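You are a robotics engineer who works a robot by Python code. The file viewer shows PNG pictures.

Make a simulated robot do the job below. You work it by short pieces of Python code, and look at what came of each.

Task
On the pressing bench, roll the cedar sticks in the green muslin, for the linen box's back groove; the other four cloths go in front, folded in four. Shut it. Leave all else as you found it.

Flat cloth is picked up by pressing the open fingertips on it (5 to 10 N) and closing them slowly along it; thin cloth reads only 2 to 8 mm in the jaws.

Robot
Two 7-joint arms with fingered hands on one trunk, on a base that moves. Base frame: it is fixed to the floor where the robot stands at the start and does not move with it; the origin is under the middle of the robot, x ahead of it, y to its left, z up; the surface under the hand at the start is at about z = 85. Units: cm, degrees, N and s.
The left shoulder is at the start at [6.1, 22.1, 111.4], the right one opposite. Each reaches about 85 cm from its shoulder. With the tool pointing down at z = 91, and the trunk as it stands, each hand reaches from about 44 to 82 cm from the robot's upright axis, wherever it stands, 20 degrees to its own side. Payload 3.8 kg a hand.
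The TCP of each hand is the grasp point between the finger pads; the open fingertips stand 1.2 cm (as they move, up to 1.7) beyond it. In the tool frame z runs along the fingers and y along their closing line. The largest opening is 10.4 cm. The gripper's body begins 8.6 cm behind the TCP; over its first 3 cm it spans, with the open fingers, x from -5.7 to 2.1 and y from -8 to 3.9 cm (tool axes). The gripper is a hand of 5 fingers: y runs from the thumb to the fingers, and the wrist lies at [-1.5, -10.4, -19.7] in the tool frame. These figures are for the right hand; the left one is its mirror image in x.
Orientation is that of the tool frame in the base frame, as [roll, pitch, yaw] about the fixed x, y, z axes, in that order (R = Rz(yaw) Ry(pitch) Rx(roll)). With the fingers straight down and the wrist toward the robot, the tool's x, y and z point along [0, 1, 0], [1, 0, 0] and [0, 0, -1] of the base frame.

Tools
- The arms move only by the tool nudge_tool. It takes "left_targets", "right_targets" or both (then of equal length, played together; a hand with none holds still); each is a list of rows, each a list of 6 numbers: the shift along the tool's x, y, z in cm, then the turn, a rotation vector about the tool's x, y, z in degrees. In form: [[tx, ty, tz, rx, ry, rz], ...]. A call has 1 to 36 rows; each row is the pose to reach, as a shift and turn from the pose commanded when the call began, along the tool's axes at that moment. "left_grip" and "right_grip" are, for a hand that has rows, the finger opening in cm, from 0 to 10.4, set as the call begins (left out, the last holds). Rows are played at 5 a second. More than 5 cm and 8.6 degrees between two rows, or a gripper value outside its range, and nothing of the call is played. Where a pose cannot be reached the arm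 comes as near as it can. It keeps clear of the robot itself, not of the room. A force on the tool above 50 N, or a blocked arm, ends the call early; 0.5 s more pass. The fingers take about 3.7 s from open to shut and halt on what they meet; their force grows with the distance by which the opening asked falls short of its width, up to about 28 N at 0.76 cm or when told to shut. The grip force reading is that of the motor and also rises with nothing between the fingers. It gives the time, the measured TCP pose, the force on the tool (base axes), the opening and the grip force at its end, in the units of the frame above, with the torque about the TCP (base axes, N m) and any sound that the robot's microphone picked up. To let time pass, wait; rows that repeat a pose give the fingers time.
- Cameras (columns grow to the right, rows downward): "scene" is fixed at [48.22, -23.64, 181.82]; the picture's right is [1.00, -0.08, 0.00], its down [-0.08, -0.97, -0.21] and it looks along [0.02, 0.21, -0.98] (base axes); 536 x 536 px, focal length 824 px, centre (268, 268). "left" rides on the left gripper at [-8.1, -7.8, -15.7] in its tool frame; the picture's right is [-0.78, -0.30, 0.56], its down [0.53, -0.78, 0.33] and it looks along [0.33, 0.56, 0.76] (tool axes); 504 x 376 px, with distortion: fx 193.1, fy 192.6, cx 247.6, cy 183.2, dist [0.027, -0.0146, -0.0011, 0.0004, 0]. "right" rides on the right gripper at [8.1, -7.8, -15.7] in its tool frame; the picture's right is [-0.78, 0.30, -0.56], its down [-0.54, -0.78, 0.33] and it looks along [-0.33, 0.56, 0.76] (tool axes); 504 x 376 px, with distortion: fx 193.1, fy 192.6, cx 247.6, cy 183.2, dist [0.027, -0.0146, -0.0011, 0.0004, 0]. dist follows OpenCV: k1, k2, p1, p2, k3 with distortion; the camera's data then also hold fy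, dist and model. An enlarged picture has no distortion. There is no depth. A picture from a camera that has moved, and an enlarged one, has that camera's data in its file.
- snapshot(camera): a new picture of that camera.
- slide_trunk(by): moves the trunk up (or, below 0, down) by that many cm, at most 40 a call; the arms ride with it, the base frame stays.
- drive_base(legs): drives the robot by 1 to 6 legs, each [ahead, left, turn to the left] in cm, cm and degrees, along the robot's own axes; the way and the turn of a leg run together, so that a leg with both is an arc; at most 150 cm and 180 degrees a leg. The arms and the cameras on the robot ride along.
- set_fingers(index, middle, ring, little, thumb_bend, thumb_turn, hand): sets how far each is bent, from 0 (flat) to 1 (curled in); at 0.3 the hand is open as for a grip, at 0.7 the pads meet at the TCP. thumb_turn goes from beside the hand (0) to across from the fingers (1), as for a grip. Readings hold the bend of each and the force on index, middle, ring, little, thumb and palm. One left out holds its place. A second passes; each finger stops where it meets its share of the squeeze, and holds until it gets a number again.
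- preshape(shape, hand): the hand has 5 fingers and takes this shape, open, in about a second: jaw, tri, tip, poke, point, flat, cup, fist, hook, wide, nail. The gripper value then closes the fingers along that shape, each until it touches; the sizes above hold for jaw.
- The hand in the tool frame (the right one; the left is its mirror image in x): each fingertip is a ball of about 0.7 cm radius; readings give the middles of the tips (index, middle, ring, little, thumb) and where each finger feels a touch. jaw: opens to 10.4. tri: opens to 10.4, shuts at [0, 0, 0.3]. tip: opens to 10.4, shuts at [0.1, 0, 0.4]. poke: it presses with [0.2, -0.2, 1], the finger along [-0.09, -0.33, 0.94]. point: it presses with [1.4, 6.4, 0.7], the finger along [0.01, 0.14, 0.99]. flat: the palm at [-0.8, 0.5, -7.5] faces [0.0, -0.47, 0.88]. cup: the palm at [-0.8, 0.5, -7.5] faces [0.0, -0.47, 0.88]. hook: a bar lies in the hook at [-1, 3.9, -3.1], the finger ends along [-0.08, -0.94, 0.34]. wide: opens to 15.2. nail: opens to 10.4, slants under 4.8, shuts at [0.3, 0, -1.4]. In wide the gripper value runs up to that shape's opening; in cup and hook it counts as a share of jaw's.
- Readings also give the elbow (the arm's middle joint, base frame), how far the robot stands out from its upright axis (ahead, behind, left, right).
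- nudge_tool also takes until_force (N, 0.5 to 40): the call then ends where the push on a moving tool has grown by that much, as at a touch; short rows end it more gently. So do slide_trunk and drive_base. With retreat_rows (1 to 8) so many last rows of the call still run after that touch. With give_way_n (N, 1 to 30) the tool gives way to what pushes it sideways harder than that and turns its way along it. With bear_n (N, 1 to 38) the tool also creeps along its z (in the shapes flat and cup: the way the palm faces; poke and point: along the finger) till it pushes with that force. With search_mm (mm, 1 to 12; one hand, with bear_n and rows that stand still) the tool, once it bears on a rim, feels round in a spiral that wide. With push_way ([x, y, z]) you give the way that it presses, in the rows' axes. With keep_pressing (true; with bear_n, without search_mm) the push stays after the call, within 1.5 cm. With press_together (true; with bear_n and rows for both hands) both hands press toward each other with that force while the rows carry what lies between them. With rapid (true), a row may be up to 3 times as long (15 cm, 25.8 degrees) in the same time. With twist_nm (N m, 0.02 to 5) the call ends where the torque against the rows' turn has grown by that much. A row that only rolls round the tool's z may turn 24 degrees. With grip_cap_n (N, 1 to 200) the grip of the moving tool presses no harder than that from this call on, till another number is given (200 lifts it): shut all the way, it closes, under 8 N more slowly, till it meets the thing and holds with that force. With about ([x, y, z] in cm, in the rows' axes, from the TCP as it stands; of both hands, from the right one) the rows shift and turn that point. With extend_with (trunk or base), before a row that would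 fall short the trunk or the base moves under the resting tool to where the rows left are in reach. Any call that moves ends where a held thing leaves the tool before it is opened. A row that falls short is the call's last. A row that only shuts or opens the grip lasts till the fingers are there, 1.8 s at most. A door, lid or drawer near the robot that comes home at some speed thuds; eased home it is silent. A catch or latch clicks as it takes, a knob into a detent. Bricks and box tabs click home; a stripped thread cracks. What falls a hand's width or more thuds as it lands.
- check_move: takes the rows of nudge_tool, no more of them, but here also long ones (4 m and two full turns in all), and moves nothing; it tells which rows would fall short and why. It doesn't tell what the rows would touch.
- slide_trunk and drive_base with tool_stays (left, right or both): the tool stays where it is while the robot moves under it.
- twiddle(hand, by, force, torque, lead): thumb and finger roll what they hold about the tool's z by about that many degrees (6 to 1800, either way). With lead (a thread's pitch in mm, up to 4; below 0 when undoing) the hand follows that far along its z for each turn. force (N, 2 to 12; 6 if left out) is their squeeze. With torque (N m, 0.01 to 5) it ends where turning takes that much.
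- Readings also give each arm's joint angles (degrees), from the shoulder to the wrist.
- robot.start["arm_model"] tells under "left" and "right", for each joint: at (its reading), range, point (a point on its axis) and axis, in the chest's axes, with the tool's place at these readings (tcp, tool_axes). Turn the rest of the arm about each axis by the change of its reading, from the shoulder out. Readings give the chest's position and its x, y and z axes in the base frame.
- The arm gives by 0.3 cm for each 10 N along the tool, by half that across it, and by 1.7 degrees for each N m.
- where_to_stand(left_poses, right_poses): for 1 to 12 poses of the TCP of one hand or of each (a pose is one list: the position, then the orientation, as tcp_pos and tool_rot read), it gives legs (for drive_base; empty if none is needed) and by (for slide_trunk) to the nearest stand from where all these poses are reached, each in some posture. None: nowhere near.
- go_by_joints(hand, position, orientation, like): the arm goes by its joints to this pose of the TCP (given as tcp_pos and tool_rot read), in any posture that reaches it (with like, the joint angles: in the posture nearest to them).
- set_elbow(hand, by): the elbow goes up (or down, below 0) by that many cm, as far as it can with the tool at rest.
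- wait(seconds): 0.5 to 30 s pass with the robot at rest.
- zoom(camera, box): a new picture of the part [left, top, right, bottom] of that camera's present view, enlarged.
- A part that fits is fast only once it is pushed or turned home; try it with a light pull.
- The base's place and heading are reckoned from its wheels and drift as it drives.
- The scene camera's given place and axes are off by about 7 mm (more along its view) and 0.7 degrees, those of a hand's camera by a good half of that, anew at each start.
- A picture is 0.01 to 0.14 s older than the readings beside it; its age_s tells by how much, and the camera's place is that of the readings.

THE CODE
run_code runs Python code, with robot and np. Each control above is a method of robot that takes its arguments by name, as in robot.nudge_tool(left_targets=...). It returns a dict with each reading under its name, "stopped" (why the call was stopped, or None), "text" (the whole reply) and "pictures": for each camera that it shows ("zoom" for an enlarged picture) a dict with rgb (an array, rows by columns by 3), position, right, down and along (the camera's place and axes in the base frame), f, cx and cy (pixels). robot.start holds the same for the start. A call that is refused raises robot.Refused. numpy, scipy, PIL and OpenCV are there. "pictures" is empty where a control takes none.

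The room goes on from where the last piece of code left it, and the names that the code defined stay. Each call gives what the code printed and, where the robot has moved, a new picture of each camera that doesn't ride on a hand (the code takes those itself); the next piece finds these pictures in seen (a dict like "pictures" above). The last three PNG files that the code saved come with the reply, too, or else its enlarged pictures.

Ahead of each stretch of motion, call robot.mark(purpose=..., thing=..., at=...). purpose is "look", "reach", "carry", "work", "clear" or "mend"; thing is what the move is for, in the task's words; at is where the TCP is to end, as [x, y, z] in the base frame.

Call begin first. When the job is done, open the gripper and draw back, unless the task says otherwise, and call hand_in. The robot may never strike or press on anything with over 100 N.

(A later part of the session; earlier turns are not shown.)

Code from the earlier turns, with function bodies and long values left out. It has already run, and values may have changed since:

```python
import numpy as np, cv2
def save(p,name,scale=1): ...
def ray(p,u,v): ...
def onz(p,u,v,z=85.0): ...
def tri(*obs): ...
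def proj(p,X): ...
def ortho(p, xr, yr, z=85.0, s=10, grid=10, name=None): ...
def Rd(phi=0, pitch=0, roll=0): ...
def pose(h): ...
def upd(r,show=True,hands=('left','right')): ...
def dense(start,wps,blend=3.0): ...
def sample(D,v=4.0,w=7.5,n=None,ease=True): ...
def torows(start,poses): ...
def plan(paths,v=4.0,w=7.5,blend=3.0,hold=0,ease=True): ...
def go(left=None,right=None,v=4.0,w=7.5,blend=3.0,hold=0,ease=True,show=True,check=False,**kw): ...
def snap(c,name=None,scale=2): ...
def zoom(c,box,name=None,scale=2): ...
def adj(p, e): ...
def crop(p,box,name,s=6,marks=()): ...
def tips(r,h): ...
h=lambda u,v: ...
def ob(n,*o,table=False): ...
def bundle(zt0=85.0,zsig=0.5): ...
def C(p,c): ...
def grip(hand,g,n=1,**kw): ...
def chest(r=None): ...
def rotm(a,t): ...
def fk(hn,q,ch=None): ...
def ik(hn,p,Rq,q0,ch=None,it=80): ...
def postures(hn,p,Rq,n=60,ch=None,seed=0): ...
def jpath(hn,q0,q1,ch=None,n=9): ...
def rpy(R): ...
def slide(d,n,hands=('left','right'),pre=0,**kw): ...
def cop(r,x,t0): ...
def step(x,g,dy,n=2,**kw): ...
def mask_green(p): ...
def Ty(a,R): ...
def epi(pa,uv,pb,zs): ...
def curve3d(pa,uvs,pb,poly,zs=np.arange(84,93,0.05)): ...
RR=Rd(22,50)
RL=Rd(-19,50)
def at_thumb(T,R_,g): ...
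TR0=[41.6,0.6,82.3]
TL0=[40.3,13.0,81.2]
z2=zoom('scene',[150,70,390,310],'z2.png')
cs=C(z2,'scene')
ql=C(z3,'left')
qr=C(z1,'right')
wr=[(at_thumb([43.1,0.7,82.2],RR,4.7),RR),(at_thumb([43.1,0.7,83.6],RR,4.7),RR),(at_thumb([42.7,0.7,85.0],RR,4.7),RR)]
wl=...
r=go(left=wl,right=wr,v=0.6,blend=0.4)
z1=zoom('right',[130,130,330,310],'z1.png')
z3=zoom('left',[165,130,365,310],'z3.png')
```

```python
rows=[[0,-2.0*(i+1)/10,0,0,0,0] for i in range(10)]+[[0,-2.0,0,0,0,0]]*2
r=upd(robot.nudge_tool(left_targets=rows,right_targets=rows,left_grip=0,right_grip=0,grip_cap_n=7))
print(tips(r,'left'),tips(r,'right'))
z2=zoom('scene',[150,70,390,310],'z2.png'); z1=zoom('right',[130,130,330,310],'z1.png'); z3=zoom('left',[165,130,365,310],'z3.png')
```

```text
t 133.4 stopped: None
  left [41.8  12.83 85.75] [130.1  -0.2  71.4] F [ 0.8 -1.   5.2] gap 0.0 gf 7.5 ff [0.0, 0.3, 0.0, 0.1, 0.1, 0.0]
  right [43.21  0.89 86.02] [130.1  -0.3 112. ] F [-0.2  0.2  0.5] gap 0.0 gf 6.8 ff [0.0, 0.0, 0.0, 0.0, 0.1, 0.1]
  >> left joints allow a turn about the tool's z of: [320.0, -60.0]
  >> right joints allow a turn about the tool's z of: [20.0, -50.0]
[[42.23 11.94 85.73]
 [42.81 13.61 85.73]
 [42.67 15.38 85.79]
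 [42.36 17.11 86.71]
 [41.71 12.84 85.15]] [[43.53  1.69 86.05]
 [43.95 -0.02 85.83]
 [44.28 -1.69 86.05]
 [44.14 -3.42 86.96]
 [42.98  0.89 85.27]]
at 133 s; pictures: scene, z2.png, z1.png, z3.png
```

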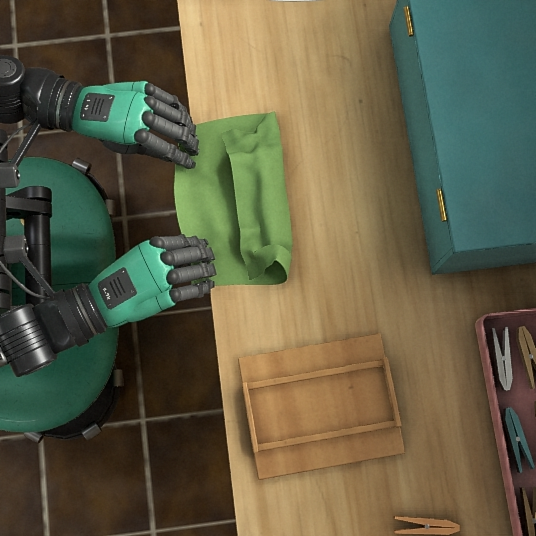

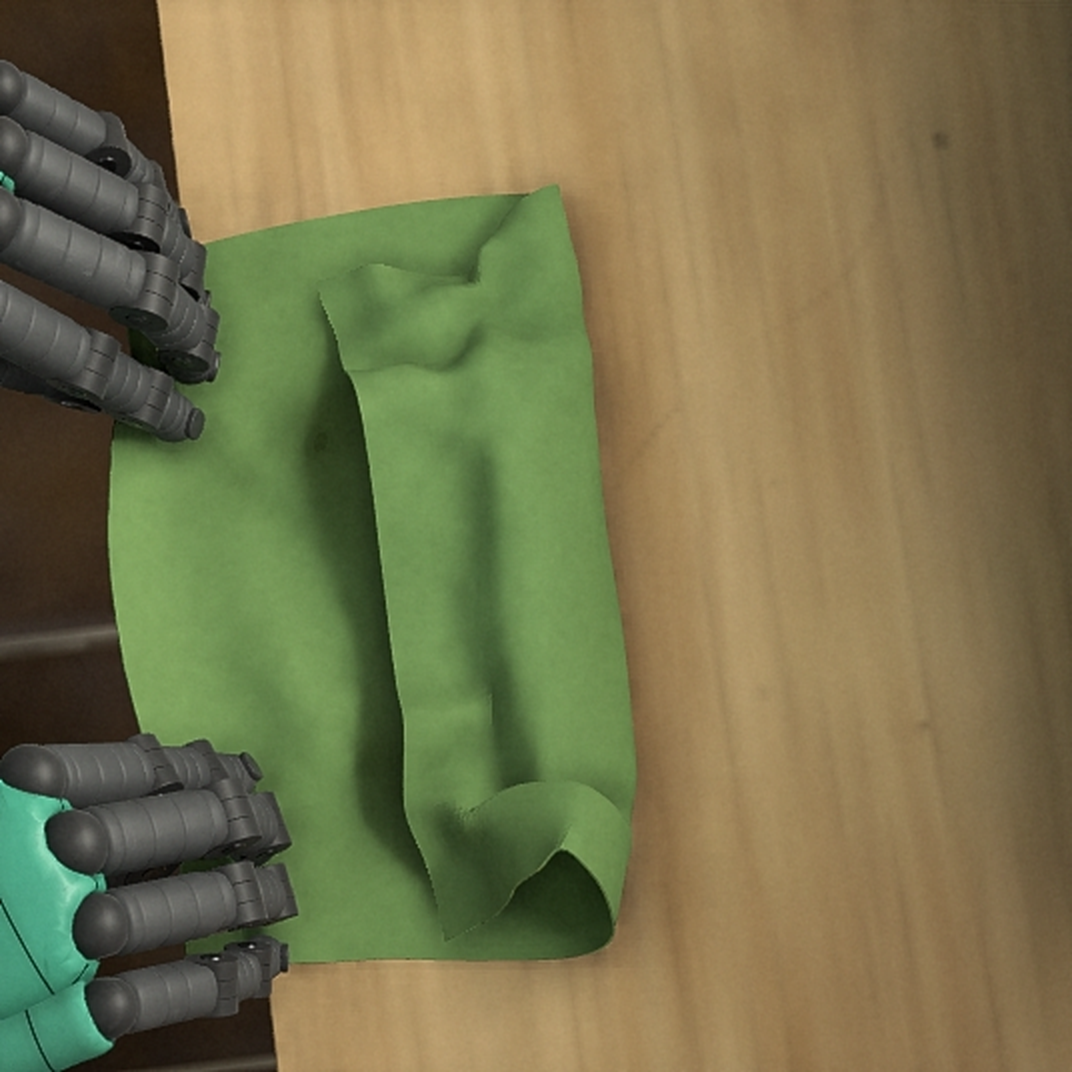

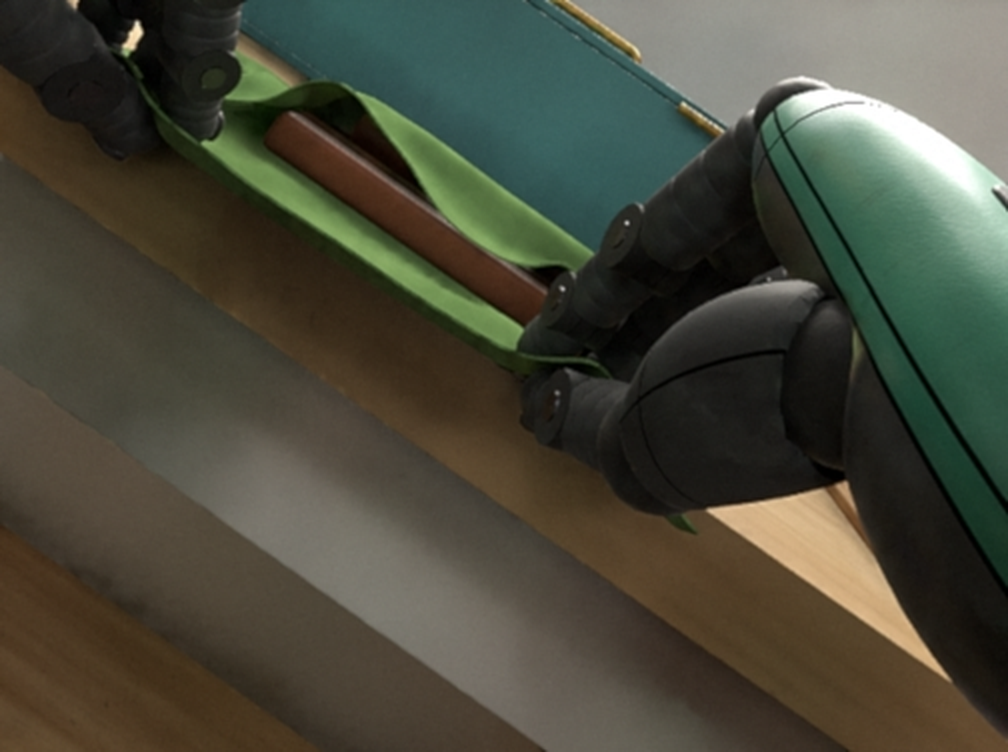

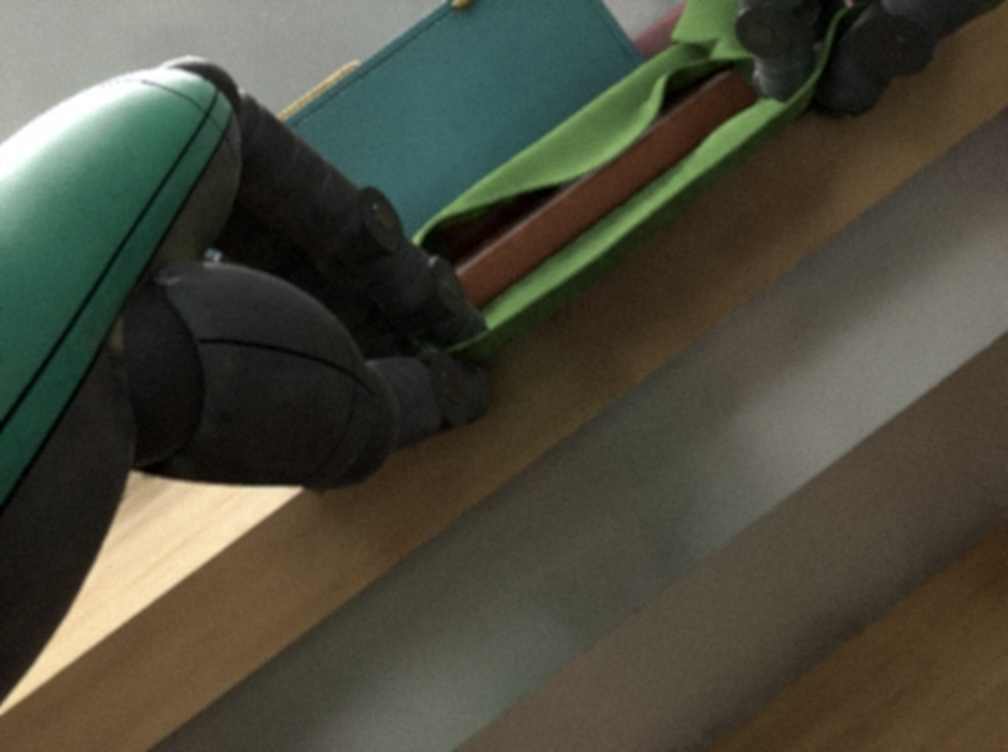

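```python
RR0=RR; RL0=RL
def both(pts,dl=(-0.75,0,-0.55)):
    wr=[([x+0.1,0.9,z],Ty(a,RR0)) for x,z,a in pts]; wl=[([x+dl[0],12.85,z+dl[2]],Ty(a,RL0)) for x,z,a in pts]
    return wl,wr
pts=[(43.5,88.0,-10),(45.5,90.2,-25),(48.3,91.4,-42),(50.3,93.0,-52)]
wl,wr=both(pts+[(53,93,-62),(57,90,-75)])
c=go(left=wl,right=wr,v=1.0,w=5,check=True)
```

```text
20 rows: right hand would fall short: row 3, 4, 5, 6 (row 3: joint 4 at its end (1 is at the shoulder); short by 0.9 cm and 5.0 degrees; another posture of the arm reaches the last pose; with extend_with the robot looks for a place from which the rows are in reach)
left fingertips at the last pose, as now bent (base frame): [[56.4, 11.9, 88.8], [56.4, 13.6, 88.2], [56.5, 15.3, 88.3], [57.3, 17.1, 88.8], [55.6, 12.9, 89.2]]
right fingertips at the last pose, as now bent (base frame): [[57.2, 1.7, 89.8], [57.1, 0.0, 89.3], [57.3, -1.7, 89.0], [58.2, -3.4, 89.5], [56.3, 0.8, 90.1]]
at 133 s; pictures: scene
```

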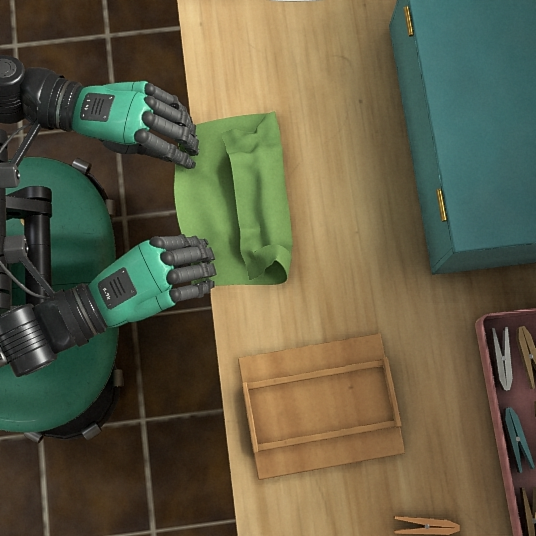

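```python
robot.mark(purpose='work',thing='green muslin, round the cedar sticks',at=[57,0.9,89])
r=upd(robot.slide_trunk(by=7,tool_stays='both'))
print(r['chest position'],r['left_joint angles'],r['right_joint angles'])
c=go(left=wl,right=wr,v=1.0,w=5,check=True)
```

```text
t 135.0 stopped: None
  left [41.77 12.8  85.76] [130.   -0.2  71.2] F [0.6 0.4 5.7] gap 0.0 gf 6.6 ff [0.0, 0.0, 0.1, 0.0, 0.1, 0.0]
  right [43.17  0.91 85.97] [130.   -0.3 112. ] F [-0.1  0.2  0.8] gap 0.0 gf 7.1 ff [0.0, 0.0, 0.1, 0.0, 0.1, 0.0]
[-0.23, 11.71, 119.48] [-1.9, 32.8, -49.2, 120.5, -70.2, -36.8, 85.7] [-23.9, 20.6, -12.5, 123.5, 25.3, -2.9, -13.9]
20 rows: every row is in reach
left fingertips at the last pose, as now bent (base frame): [[56.4, 12.0, 88.7], [56.4, 13.8, 88.2], [56.5, 15.4, 88.3], [57.3, 17.2, 88.7], [55.7, 12.9, 89.1]]
right fingertips at the last pose, as now bent (base frame): [[57.3, 1.7, 89.8], [57.1, 0.0, 89.3], [57.4, -1.7, 89.1], [58.2, -3.4, 89.5], [56.4, 0.8, 90.1]]
at 135 s; pictures: scene
```

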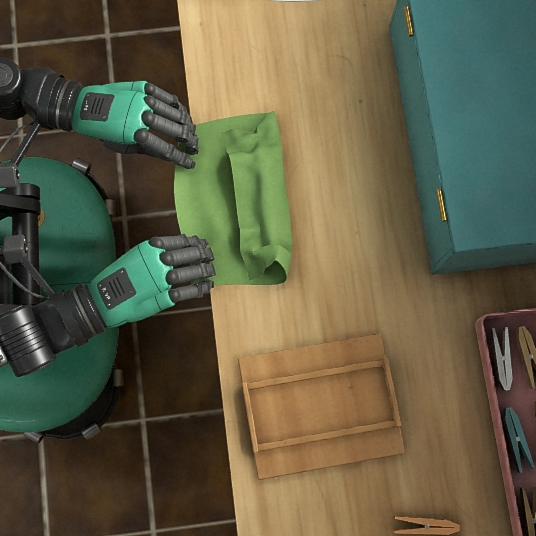

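```python
wl,wr=both(pts)
r=go(left=wl,right=wr,v=0.9,w=5,left_grip=0,right_grip=0,grip_cap_n=20)
print(r['left_joint angles'],r['right_joint angles'])
z2=zoom('scene',[150,70,390,310],'z2.png'); z1=zoom('right',[130,130,330,310],'z1.png'); z3=zoom('left',[165,130,365,310],'z3.png')
```

```text
t 138.2 stopped: None
  left [49.59 12.81 92.15] [-179.2   15.2   78. ] F [ 0.5 -3.3  0. ] gap 0.0 gf 19.7 ff [0.0, 0.0, 0.0, 0.0, 0.1, 0.0]
  right [50.41  0.93 93.02] [-179.8  -16.8  104. ] F [-0.4  2.9 -0.2] gap 0.0 gf 20.2 ff [0.1, 0.0, 0.1, 0.0, 0.1, 0.0]
  >> left joints allow a turn about the tool's z of: [200.0, -130.0]
  >> right joints allow a turn about the tool's z of: [60.0, -190.0]
[40.1, 24.3, -41.0, 111.1, 31.9, -80.8, 43.6] [25.1, 14.2, -11.2, 113.7, 31.4, -89.8, 15.3]
at 138 s; pictures: scene, z2.png, z1.png, z3.png
```

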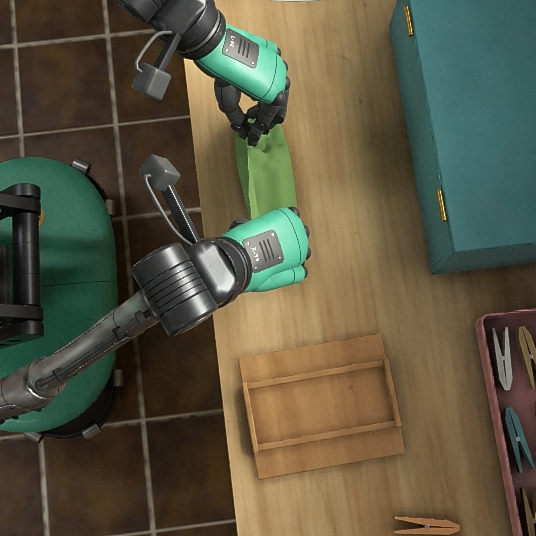

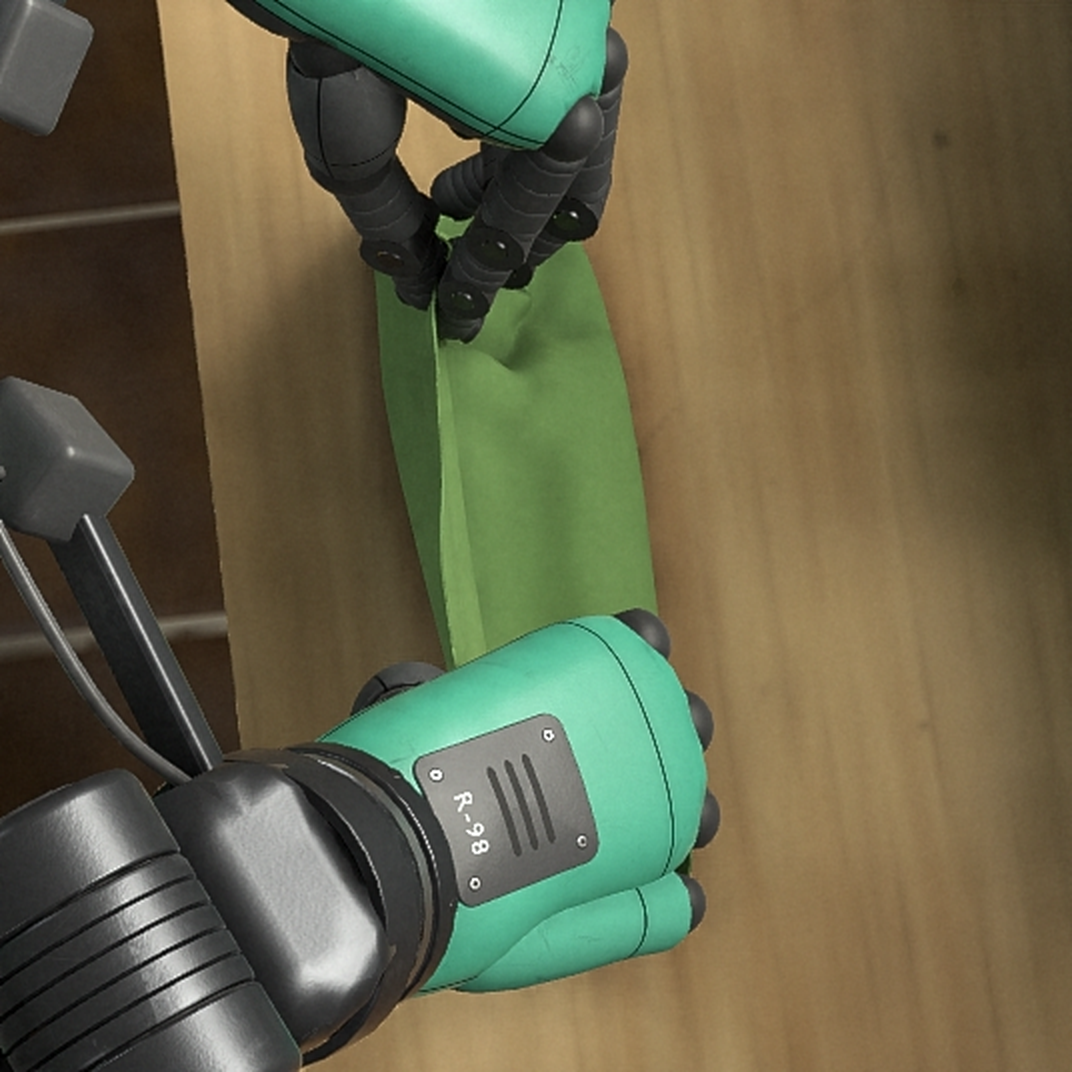

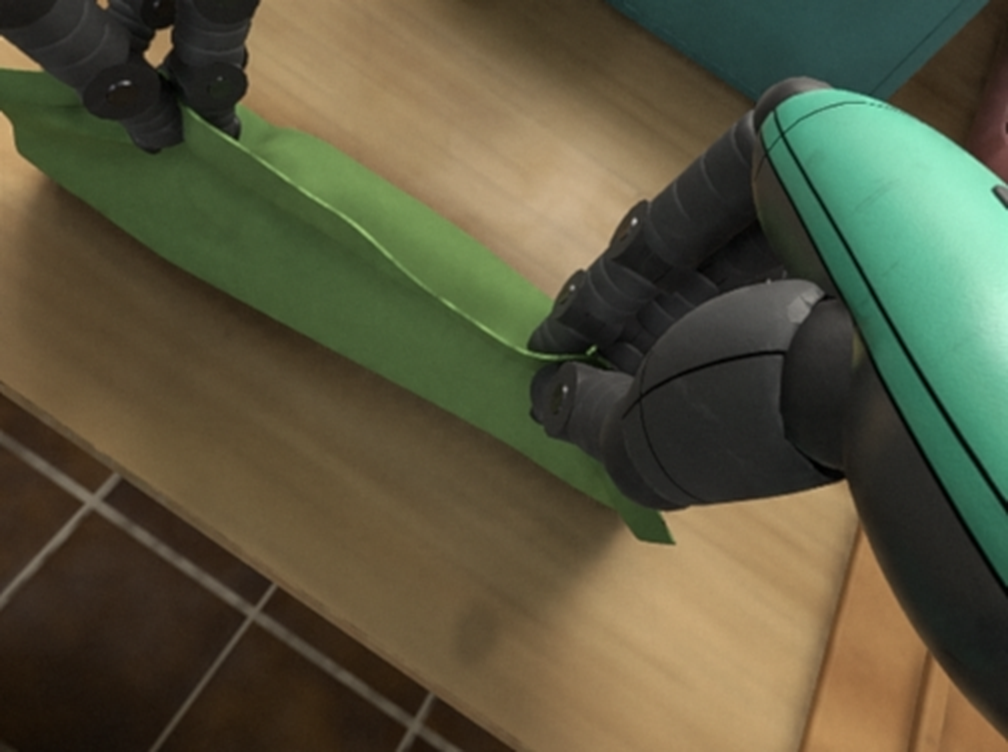

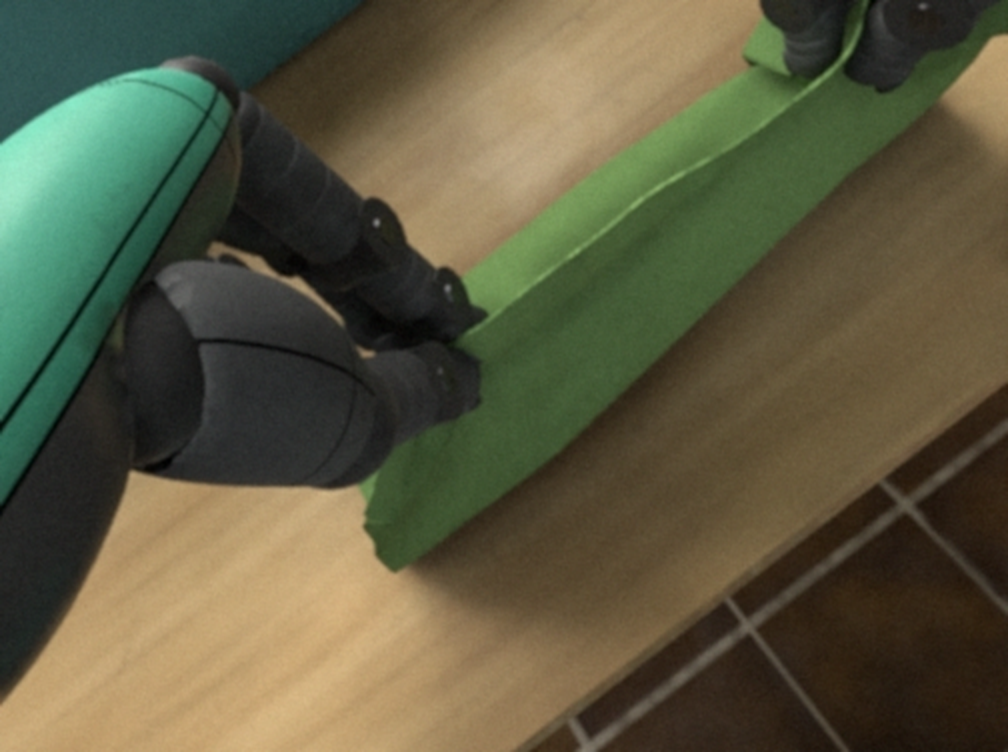

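```python
def both(pts,yr=1.1,yl=12.65,dl=(-0.75,0,-0.75)):
    wr=[([x+0.1,yr,z],Ty(a,RR0)) for x,z,a in pts]; wl=[([x+dl[0],yl,z+dl[2]],Ty(a,RL0)) for x,z,a in pts]
    return wl,wr
wl,wr=both([(52.3,93.4,-58),(54.5,92.8,-66)])
r=go(left=wl,right=wr,v=0.7,w=4)
z2=zoom('scene',[190,70,430,310],'z2.png'); z1=zoom('right',[130,130,330,310],'z1.png'); z3=zoom('left',[165,130,365,310],'z3.png')
```

```text
t 140.3 stopped: None
  left [53.75 12.77 92.07] [-165.4   17.    82. ] F [-0.2 -1.4  0.3] gap 0.0 gf 19.9 ff [0.0, 0.0, 0.0, 0.1, 0.1, 0.0]
  right [54.58  1.08 92.8 ] [-166.1  -20.    99.6] F [-0.3  1.5  0. ] gap 0.0 gf 20.2 ff [0.0, 0.0, 0.0, 0.0, 0.0, 0.0]
  >> left joints allow a turn about the tool's z of: [100.0, -100.0]
  >> right joints allow a turn about the tool's z of: [50.0, -90.0]
at 140 s; pictures: scene, z2.png, z1.png, z3.png
```

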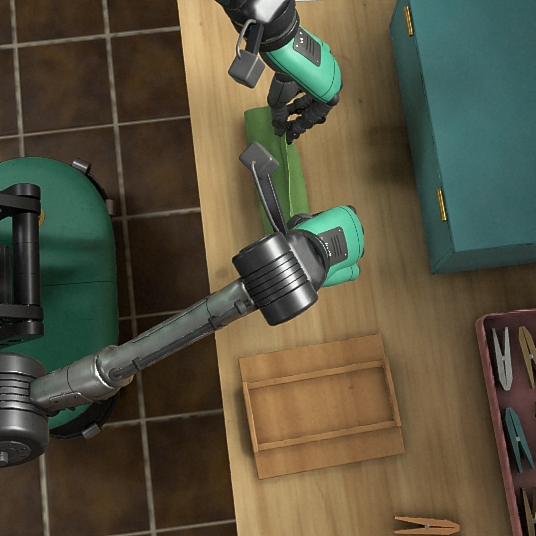

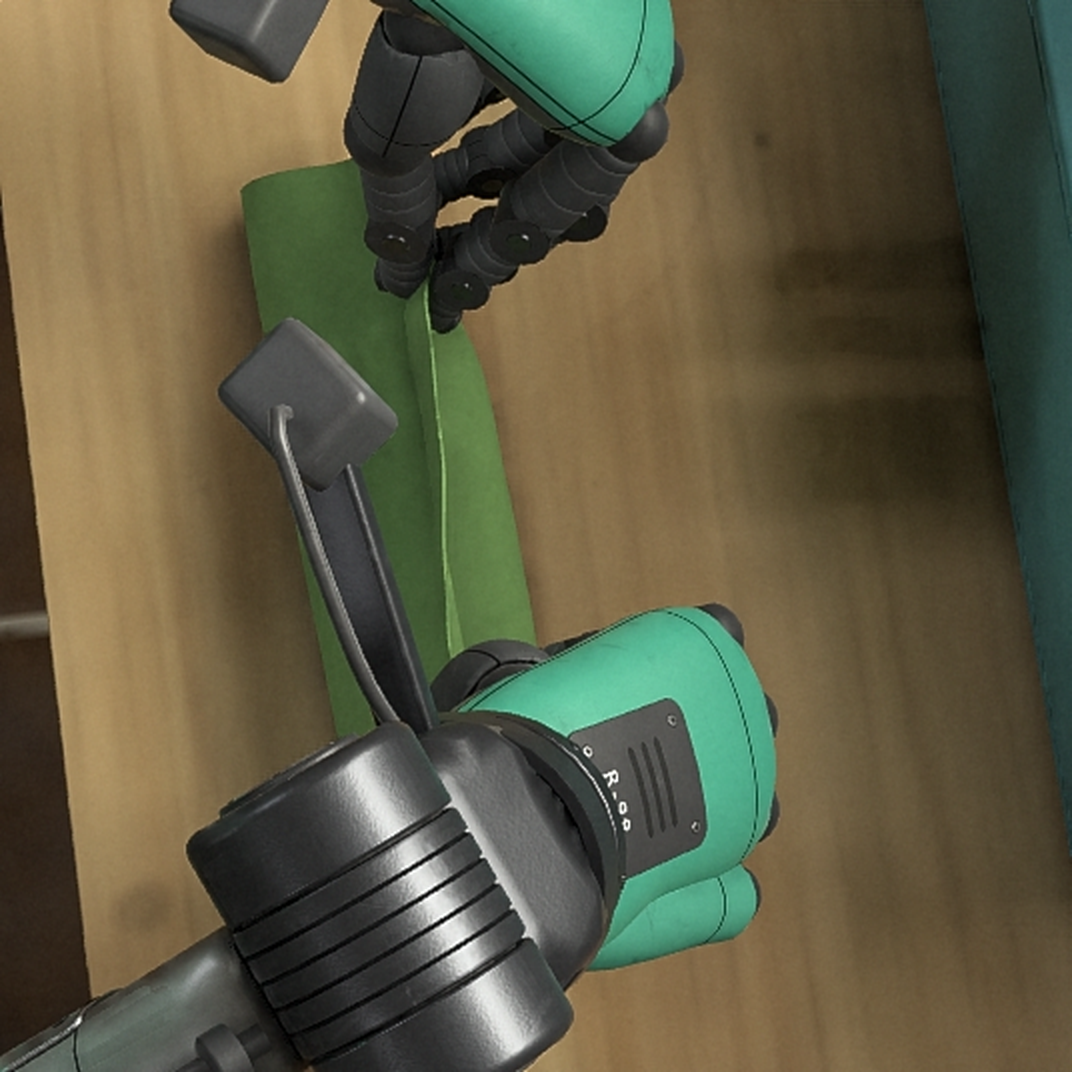

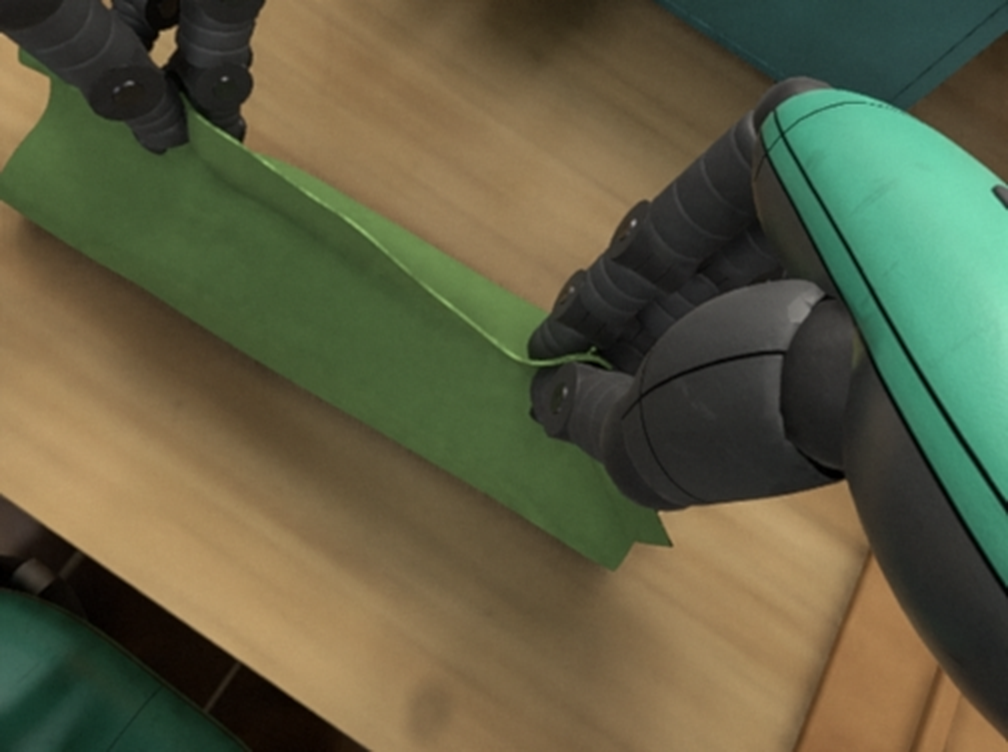

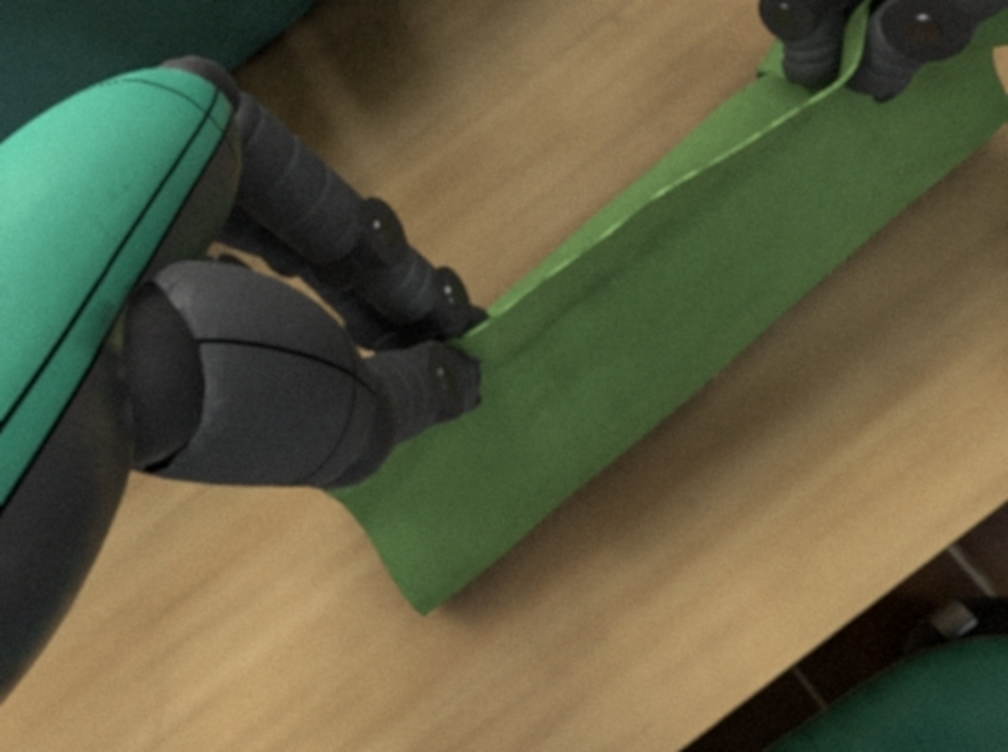

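```python
cs=C(z2,'scene'); ql=C(z3,'left'); qr=C(z1,'right')
print('near side L end',tri((cs,*h(243,188)),(ql,*h(426,614))),tri((cs,*h(243,188)),(qr,*h(0,190))))
print('near',[onz(cs,*h(*uv),86.8) for uv in [(243,190),(262,330),(300,540),(335,735)]])
print('far',[onz(cs,*h(*uv),86.8) for uv in [(470,335),(495,440),(520,530),(537,645)]])
print('R cam near',[onz(qr,*h(*uv),86.6) for uv in [(100,262),(300,388),(480,495),(612,570)]])
print('R cam far',[onz(qr,*h(*uv),z) for z in (87,88) for uv in [(280,162),(400,230),(540,315)]])
print('L cam far',[onz(ql,*h(*uv),z) for z in (86.4,87.4) for uv in [(560,255),(660,165),(750,85)]])
```

```text
near side L end (array([49.66, 17.02, 88.35]), [0.19, 0.19]) (array([49.98, 17.63, 86.9 ]), [0.11, 0.11])
near [array([49.87, 17.59, 86.8 ]), array([50.08, 13.47, 86.8 ]), array([50.66,  7.42, 86.8 ]), array([51.17,  1.94, 86.8 ])]
far [array([55.73, 12.91, 86.8 ]), array([56.14,  9.85, 86.8 ]), array([56.59,  7.26, 86.8 ]), array([56.75,  4.01, 86.8 ])]
R cam near [array([50.16, 14.07, 86.6 ]), array([50.72,  6.99, 86.6 ]), array([51.36,  0.8 , 86.6 ]), array([51.91, -3.66, 86.6 ])]
R cam far [array([55.73, 12.04, 87.  ]), array([56.26,  7.69, 87.  ]), array([56.73,  2.52, 87.  ]), array([55.53, 11.64, 88.  ]), array([56.04,  7.47, 88.  ]), array([56.49,  2.5 , 88.  ])]
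L cam far [array([55.74,  8.44, 86.4 ]), array([56.25,  4.28, 86.4 ]), array([56.7 ,  0.52, 86.4 ]), array([55.5 ,  8.53, 87.4 ]), array([55.99,  4.54, 87.4 ]), array([56.42,  0.93, 87.4 ])]
at 140 s; pictures: none, as the robot has not moved
```

```python
wl,wr=both([(56.5,93.4,-66),(58.6,93.2,-66)],yr=1.2,yl=12.6)
r=go(left=wl,right=wr,v=0.7,w=4)
z2=zoom('scene',[190,70,430,310],'z2.png'); z1=zoom('right',[130,130,330,310],'z1.png'); z3=zoom('left',[165,130,365,310],'z3.png')
```

```text
t 142.3 stopped: None
  left [57.89 12.56 92.41] [-165.5   17.5   82. ] F [ 0.2 -0.8  0.1] gap 0.0 gf 20.1 ff [0.0, 0.0, 0.1, 0.0, 0.1, 0.0]
  right [58.76  1.14 93.25] [-165.6  -20.2   98.8] F [-0.3  0.4 -0.2] gap 0.0 gf 19.8 ff [0.0, 0.0, 0.1, 0.1, 0.0, 0.1]
  >> left joints allow a turn about the tool's z of: [70.0, -80.0]
  >> right joints allow a turn about the tool's z of: [100.0, -70.0]
at 143 s; pictures: scene, z2.png, z1.png, z3.png
```

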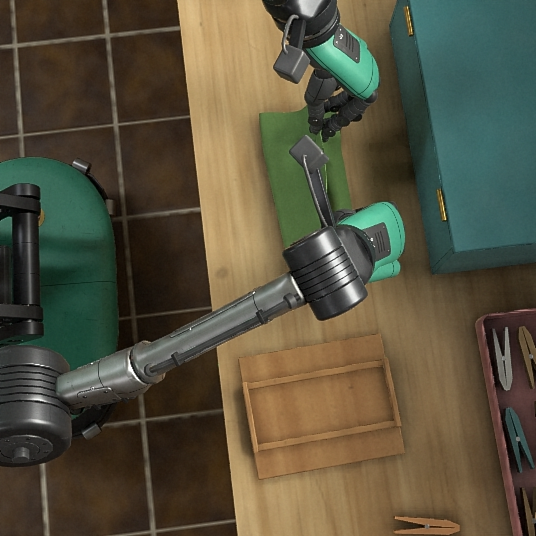

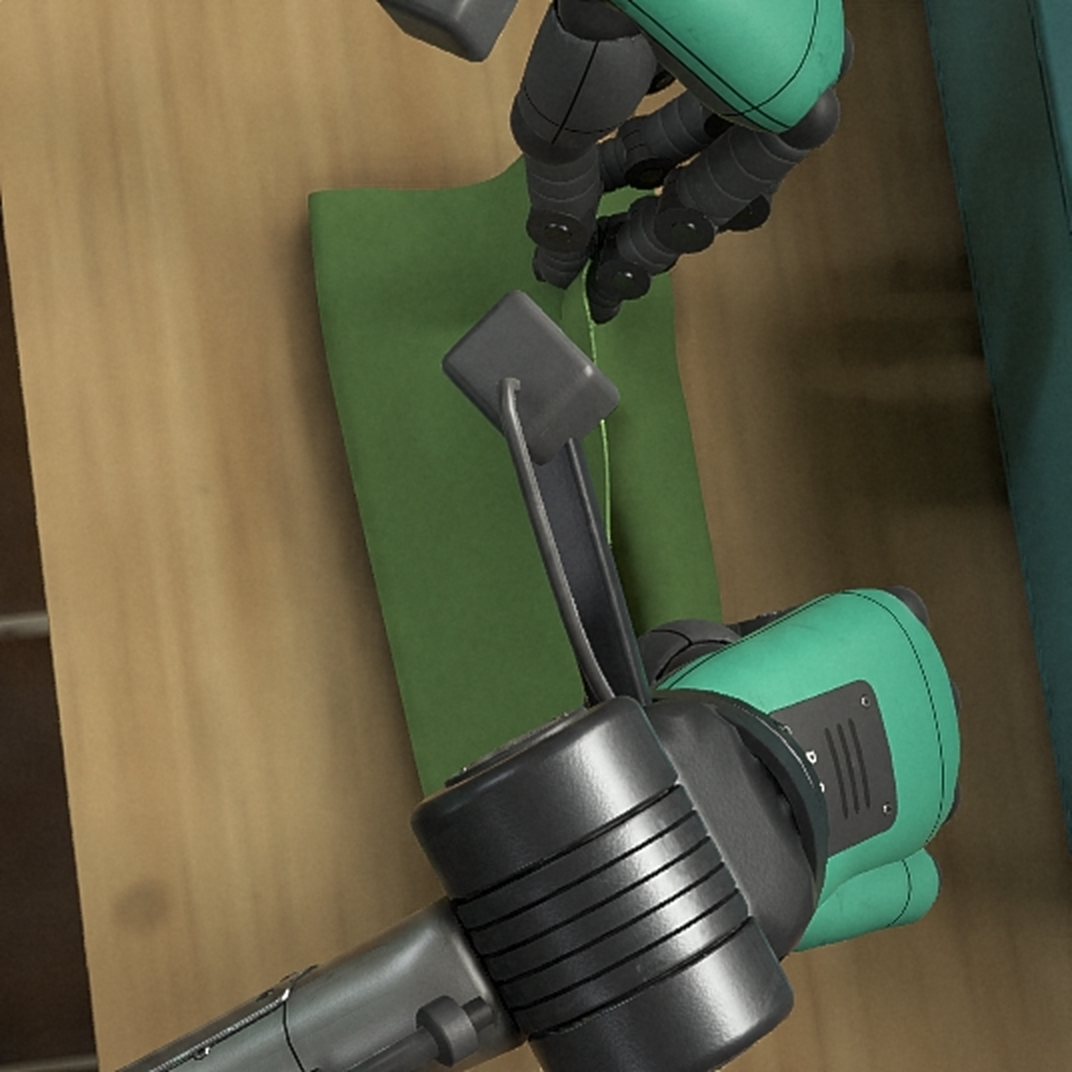

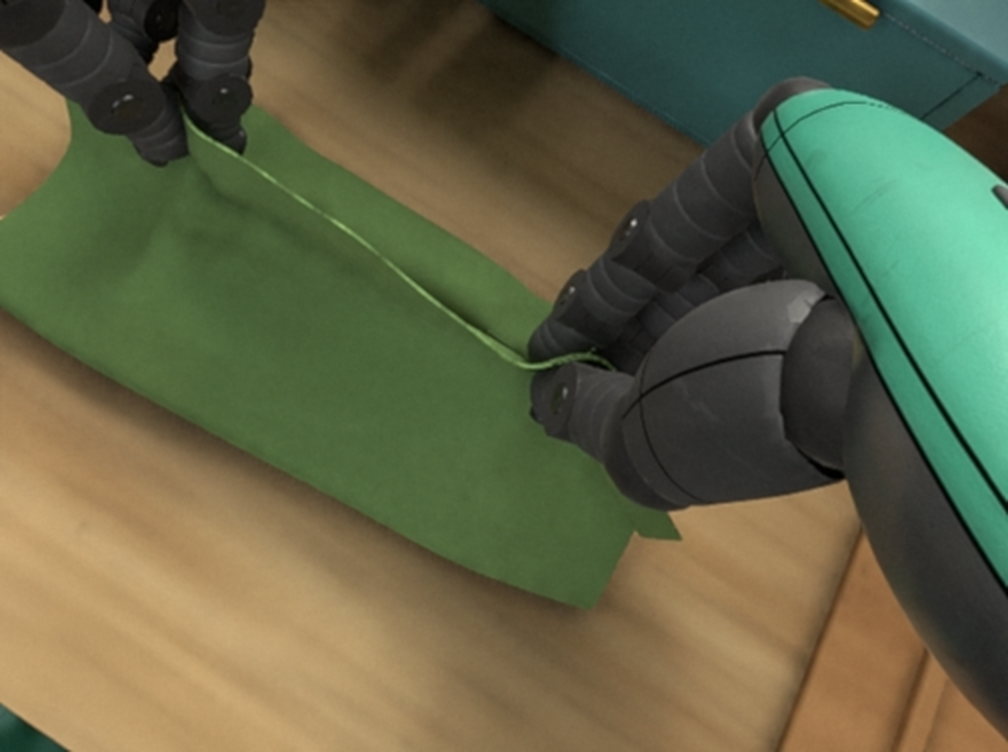

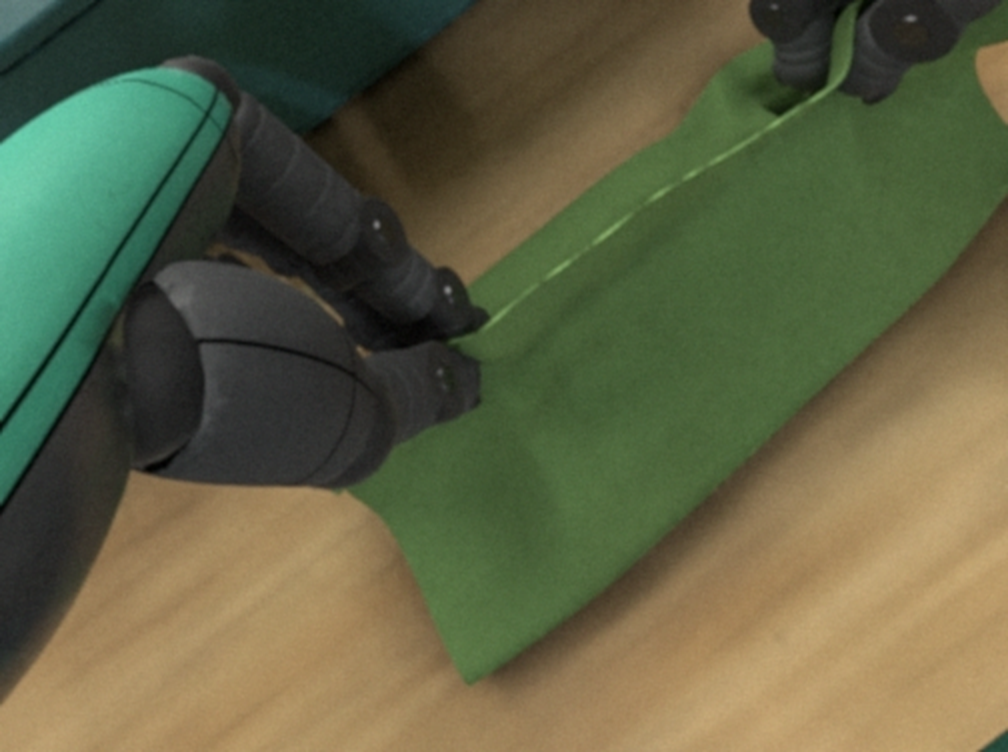

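```python
cs=C(z2,'scene'); ql=C(z3,'left'); qr=C(z1,'right')
print('near',[onz(cs,*h(*uv),86.5) for uv in [(310,193),(325,350),(375,570),(420,790)]])
print('near side L end',tri((cs,*h(310,194)),(ql,*h(469,685))))
print('far',[onz(cs,*h(*uv),85.3) for uv in [(670,270),(678,360),(700,490),(721,615)]])
print('far R cam',[onz(qr,*h(*uv),85.3) for uv in [(258,108),(305,145),(430,212),(545,298)]])
print('far L cam',[onz(ql,*h(*uv),84.7) for uv in [(478,282),(590,188),(678,128),(720,68),(770,42)]])
a=zoom('scene',[300,100,370,230],'z2.png'); b=zoom('right',[170,140,270,225],'z1.png'); c=zoom('left',[240,120,350,215],'z3.png')
```

```text
near [array([51.71, 17.49, 86.5 ]), array([51.76, 12.89, 86.5 ]), array([52.61,  6.52, 86.5 ]), array([53.31,  0.34, 86.5 ])]
near side L end (array([51.59, 16.91, 87.93]), [0.08, 0.08])
far [array([61.57, 14.99, 85.3 ]), array([61.53, 12.33, 85.3 ]), array([61.75,  8.52, 85.3 ]), array([61.97,  4.92, 85.3 ])]
far R cam [array([61.46, 14.83, 85.3 ]), array([61.37, 12.69, 85.3 ]), array([62.04,  7.81, 85.3 ]), array([61.95,  2.82, 85.3 ])]
far L cam [array([61.18, 10.78, 84.7 ]), array([61.64,  5.81, 84.7 ]), array([61.6,  2.2, 84.7]), array([62.49, -0.25, 84.7 ]), array([62.23, -2.12, 84.7 ])]
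at 143 s; pictures: z2.png, z1.png, z3.png
```

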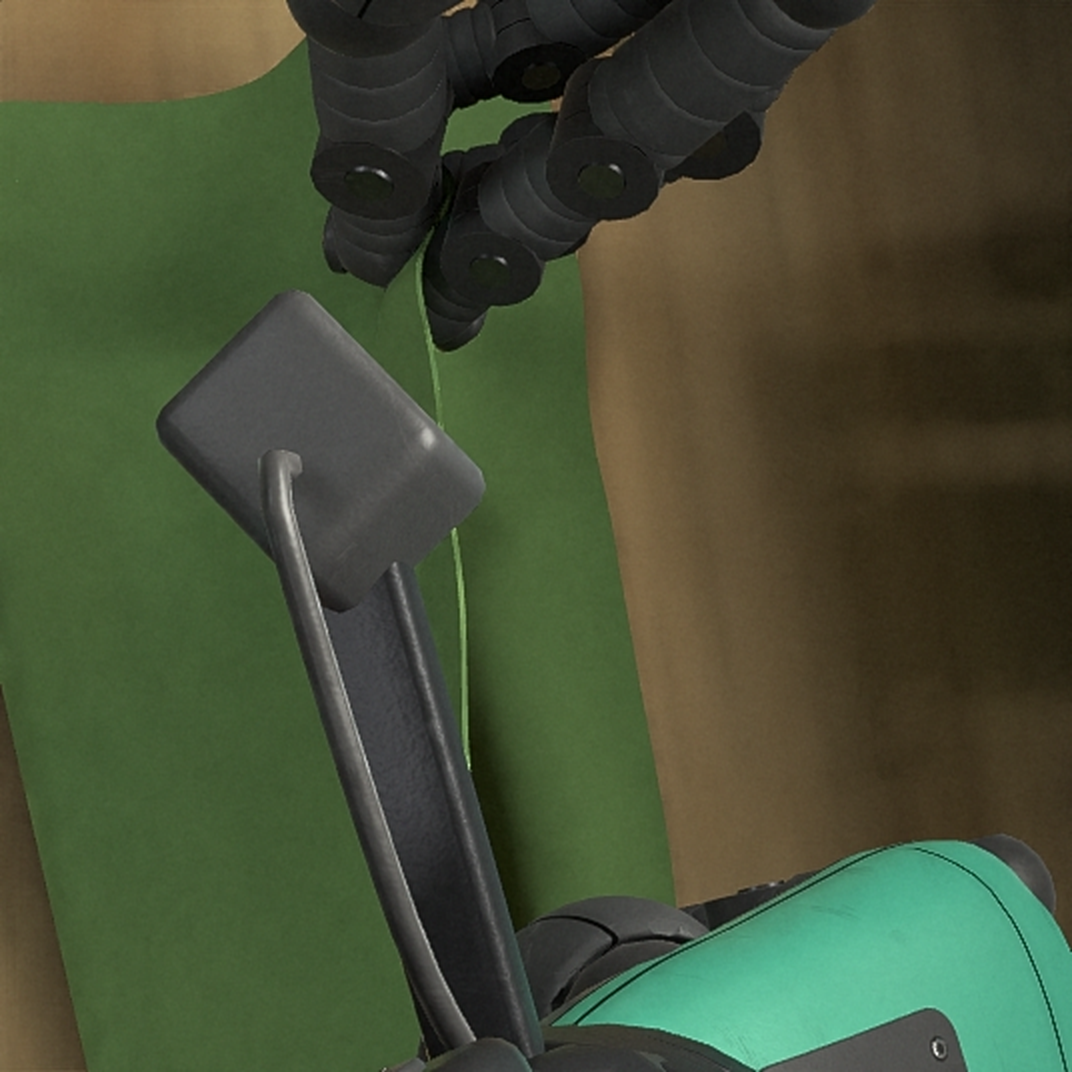

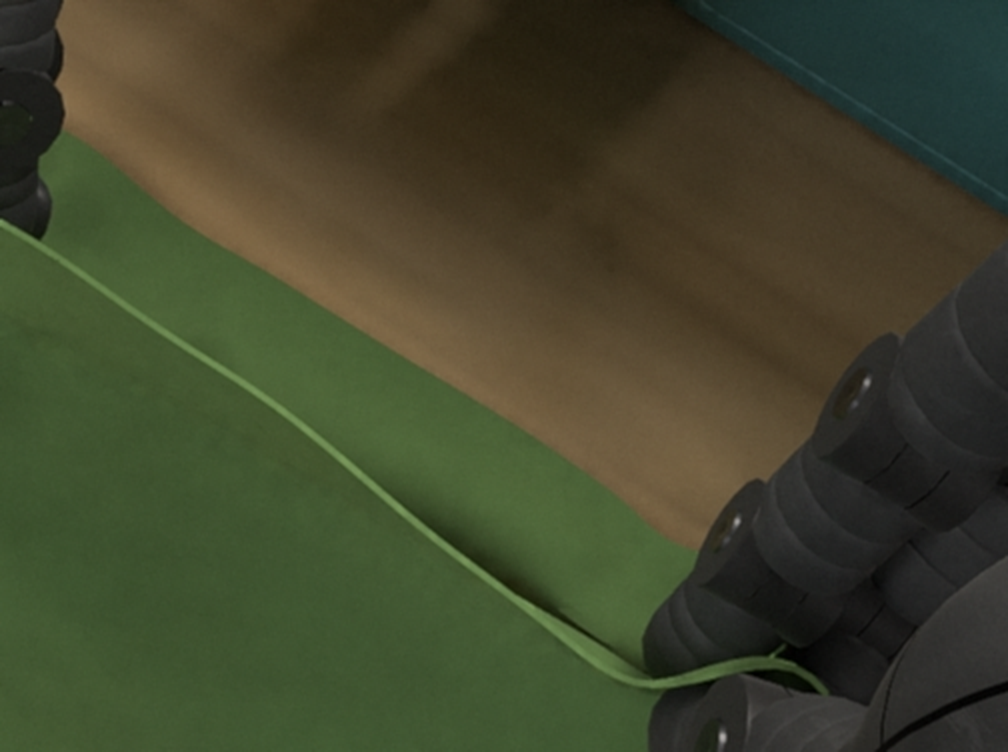

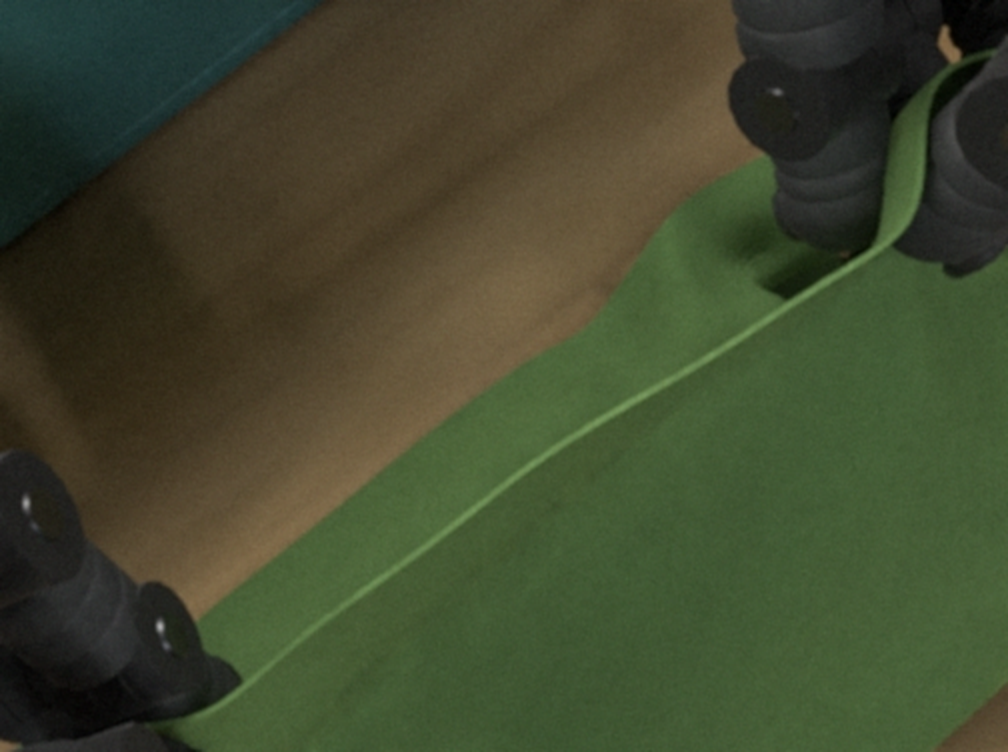

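```python
robot.mark(purpose='mend',thing='green muslin',at=[43.4,1.1,86.8])
wl,wr=both([(54.5,93.8,-58),(50,93.6,-42),(46,91.0,-22),(43.6,87.4,-4)],yr=1.15,yl=12.6)
r=go(left=wl,right=wr,v=1.6,w=6)
z2=zoom('scene',[170,70,410,310],'z2.png'); z1=zoom('right',[130,90,330,270],'z1.png'); z3=zoom('left',[165,90,365,270],'z3.png')
```

```text
t 145.8 stopped: None
  left [42.79 12.6  86.74] [134.2   1.5  70.9] F [ 0.1 -0.3  0. ] gap 0.0 gf 20.4 ff [0.0, 0.0, 0.0, 0.1, 0.0, 0.0]
  right [43.66  1.09 87.41] [133.9  -1.7 112.2] F [-0.2  0.4  0. ] gap 0.0 gf 19.8 ff [0.0, 0.1, 0.0, 0.1, 0.0, 0.0]
  >> left joints allow a turn about the tool's z of: [120.0, -60.0]
  >> right joints allow a turn about the tool's z of: [20.0, -50.0]
at 146 s; pictures: scene, z2.png, z1.png, z3.png
```

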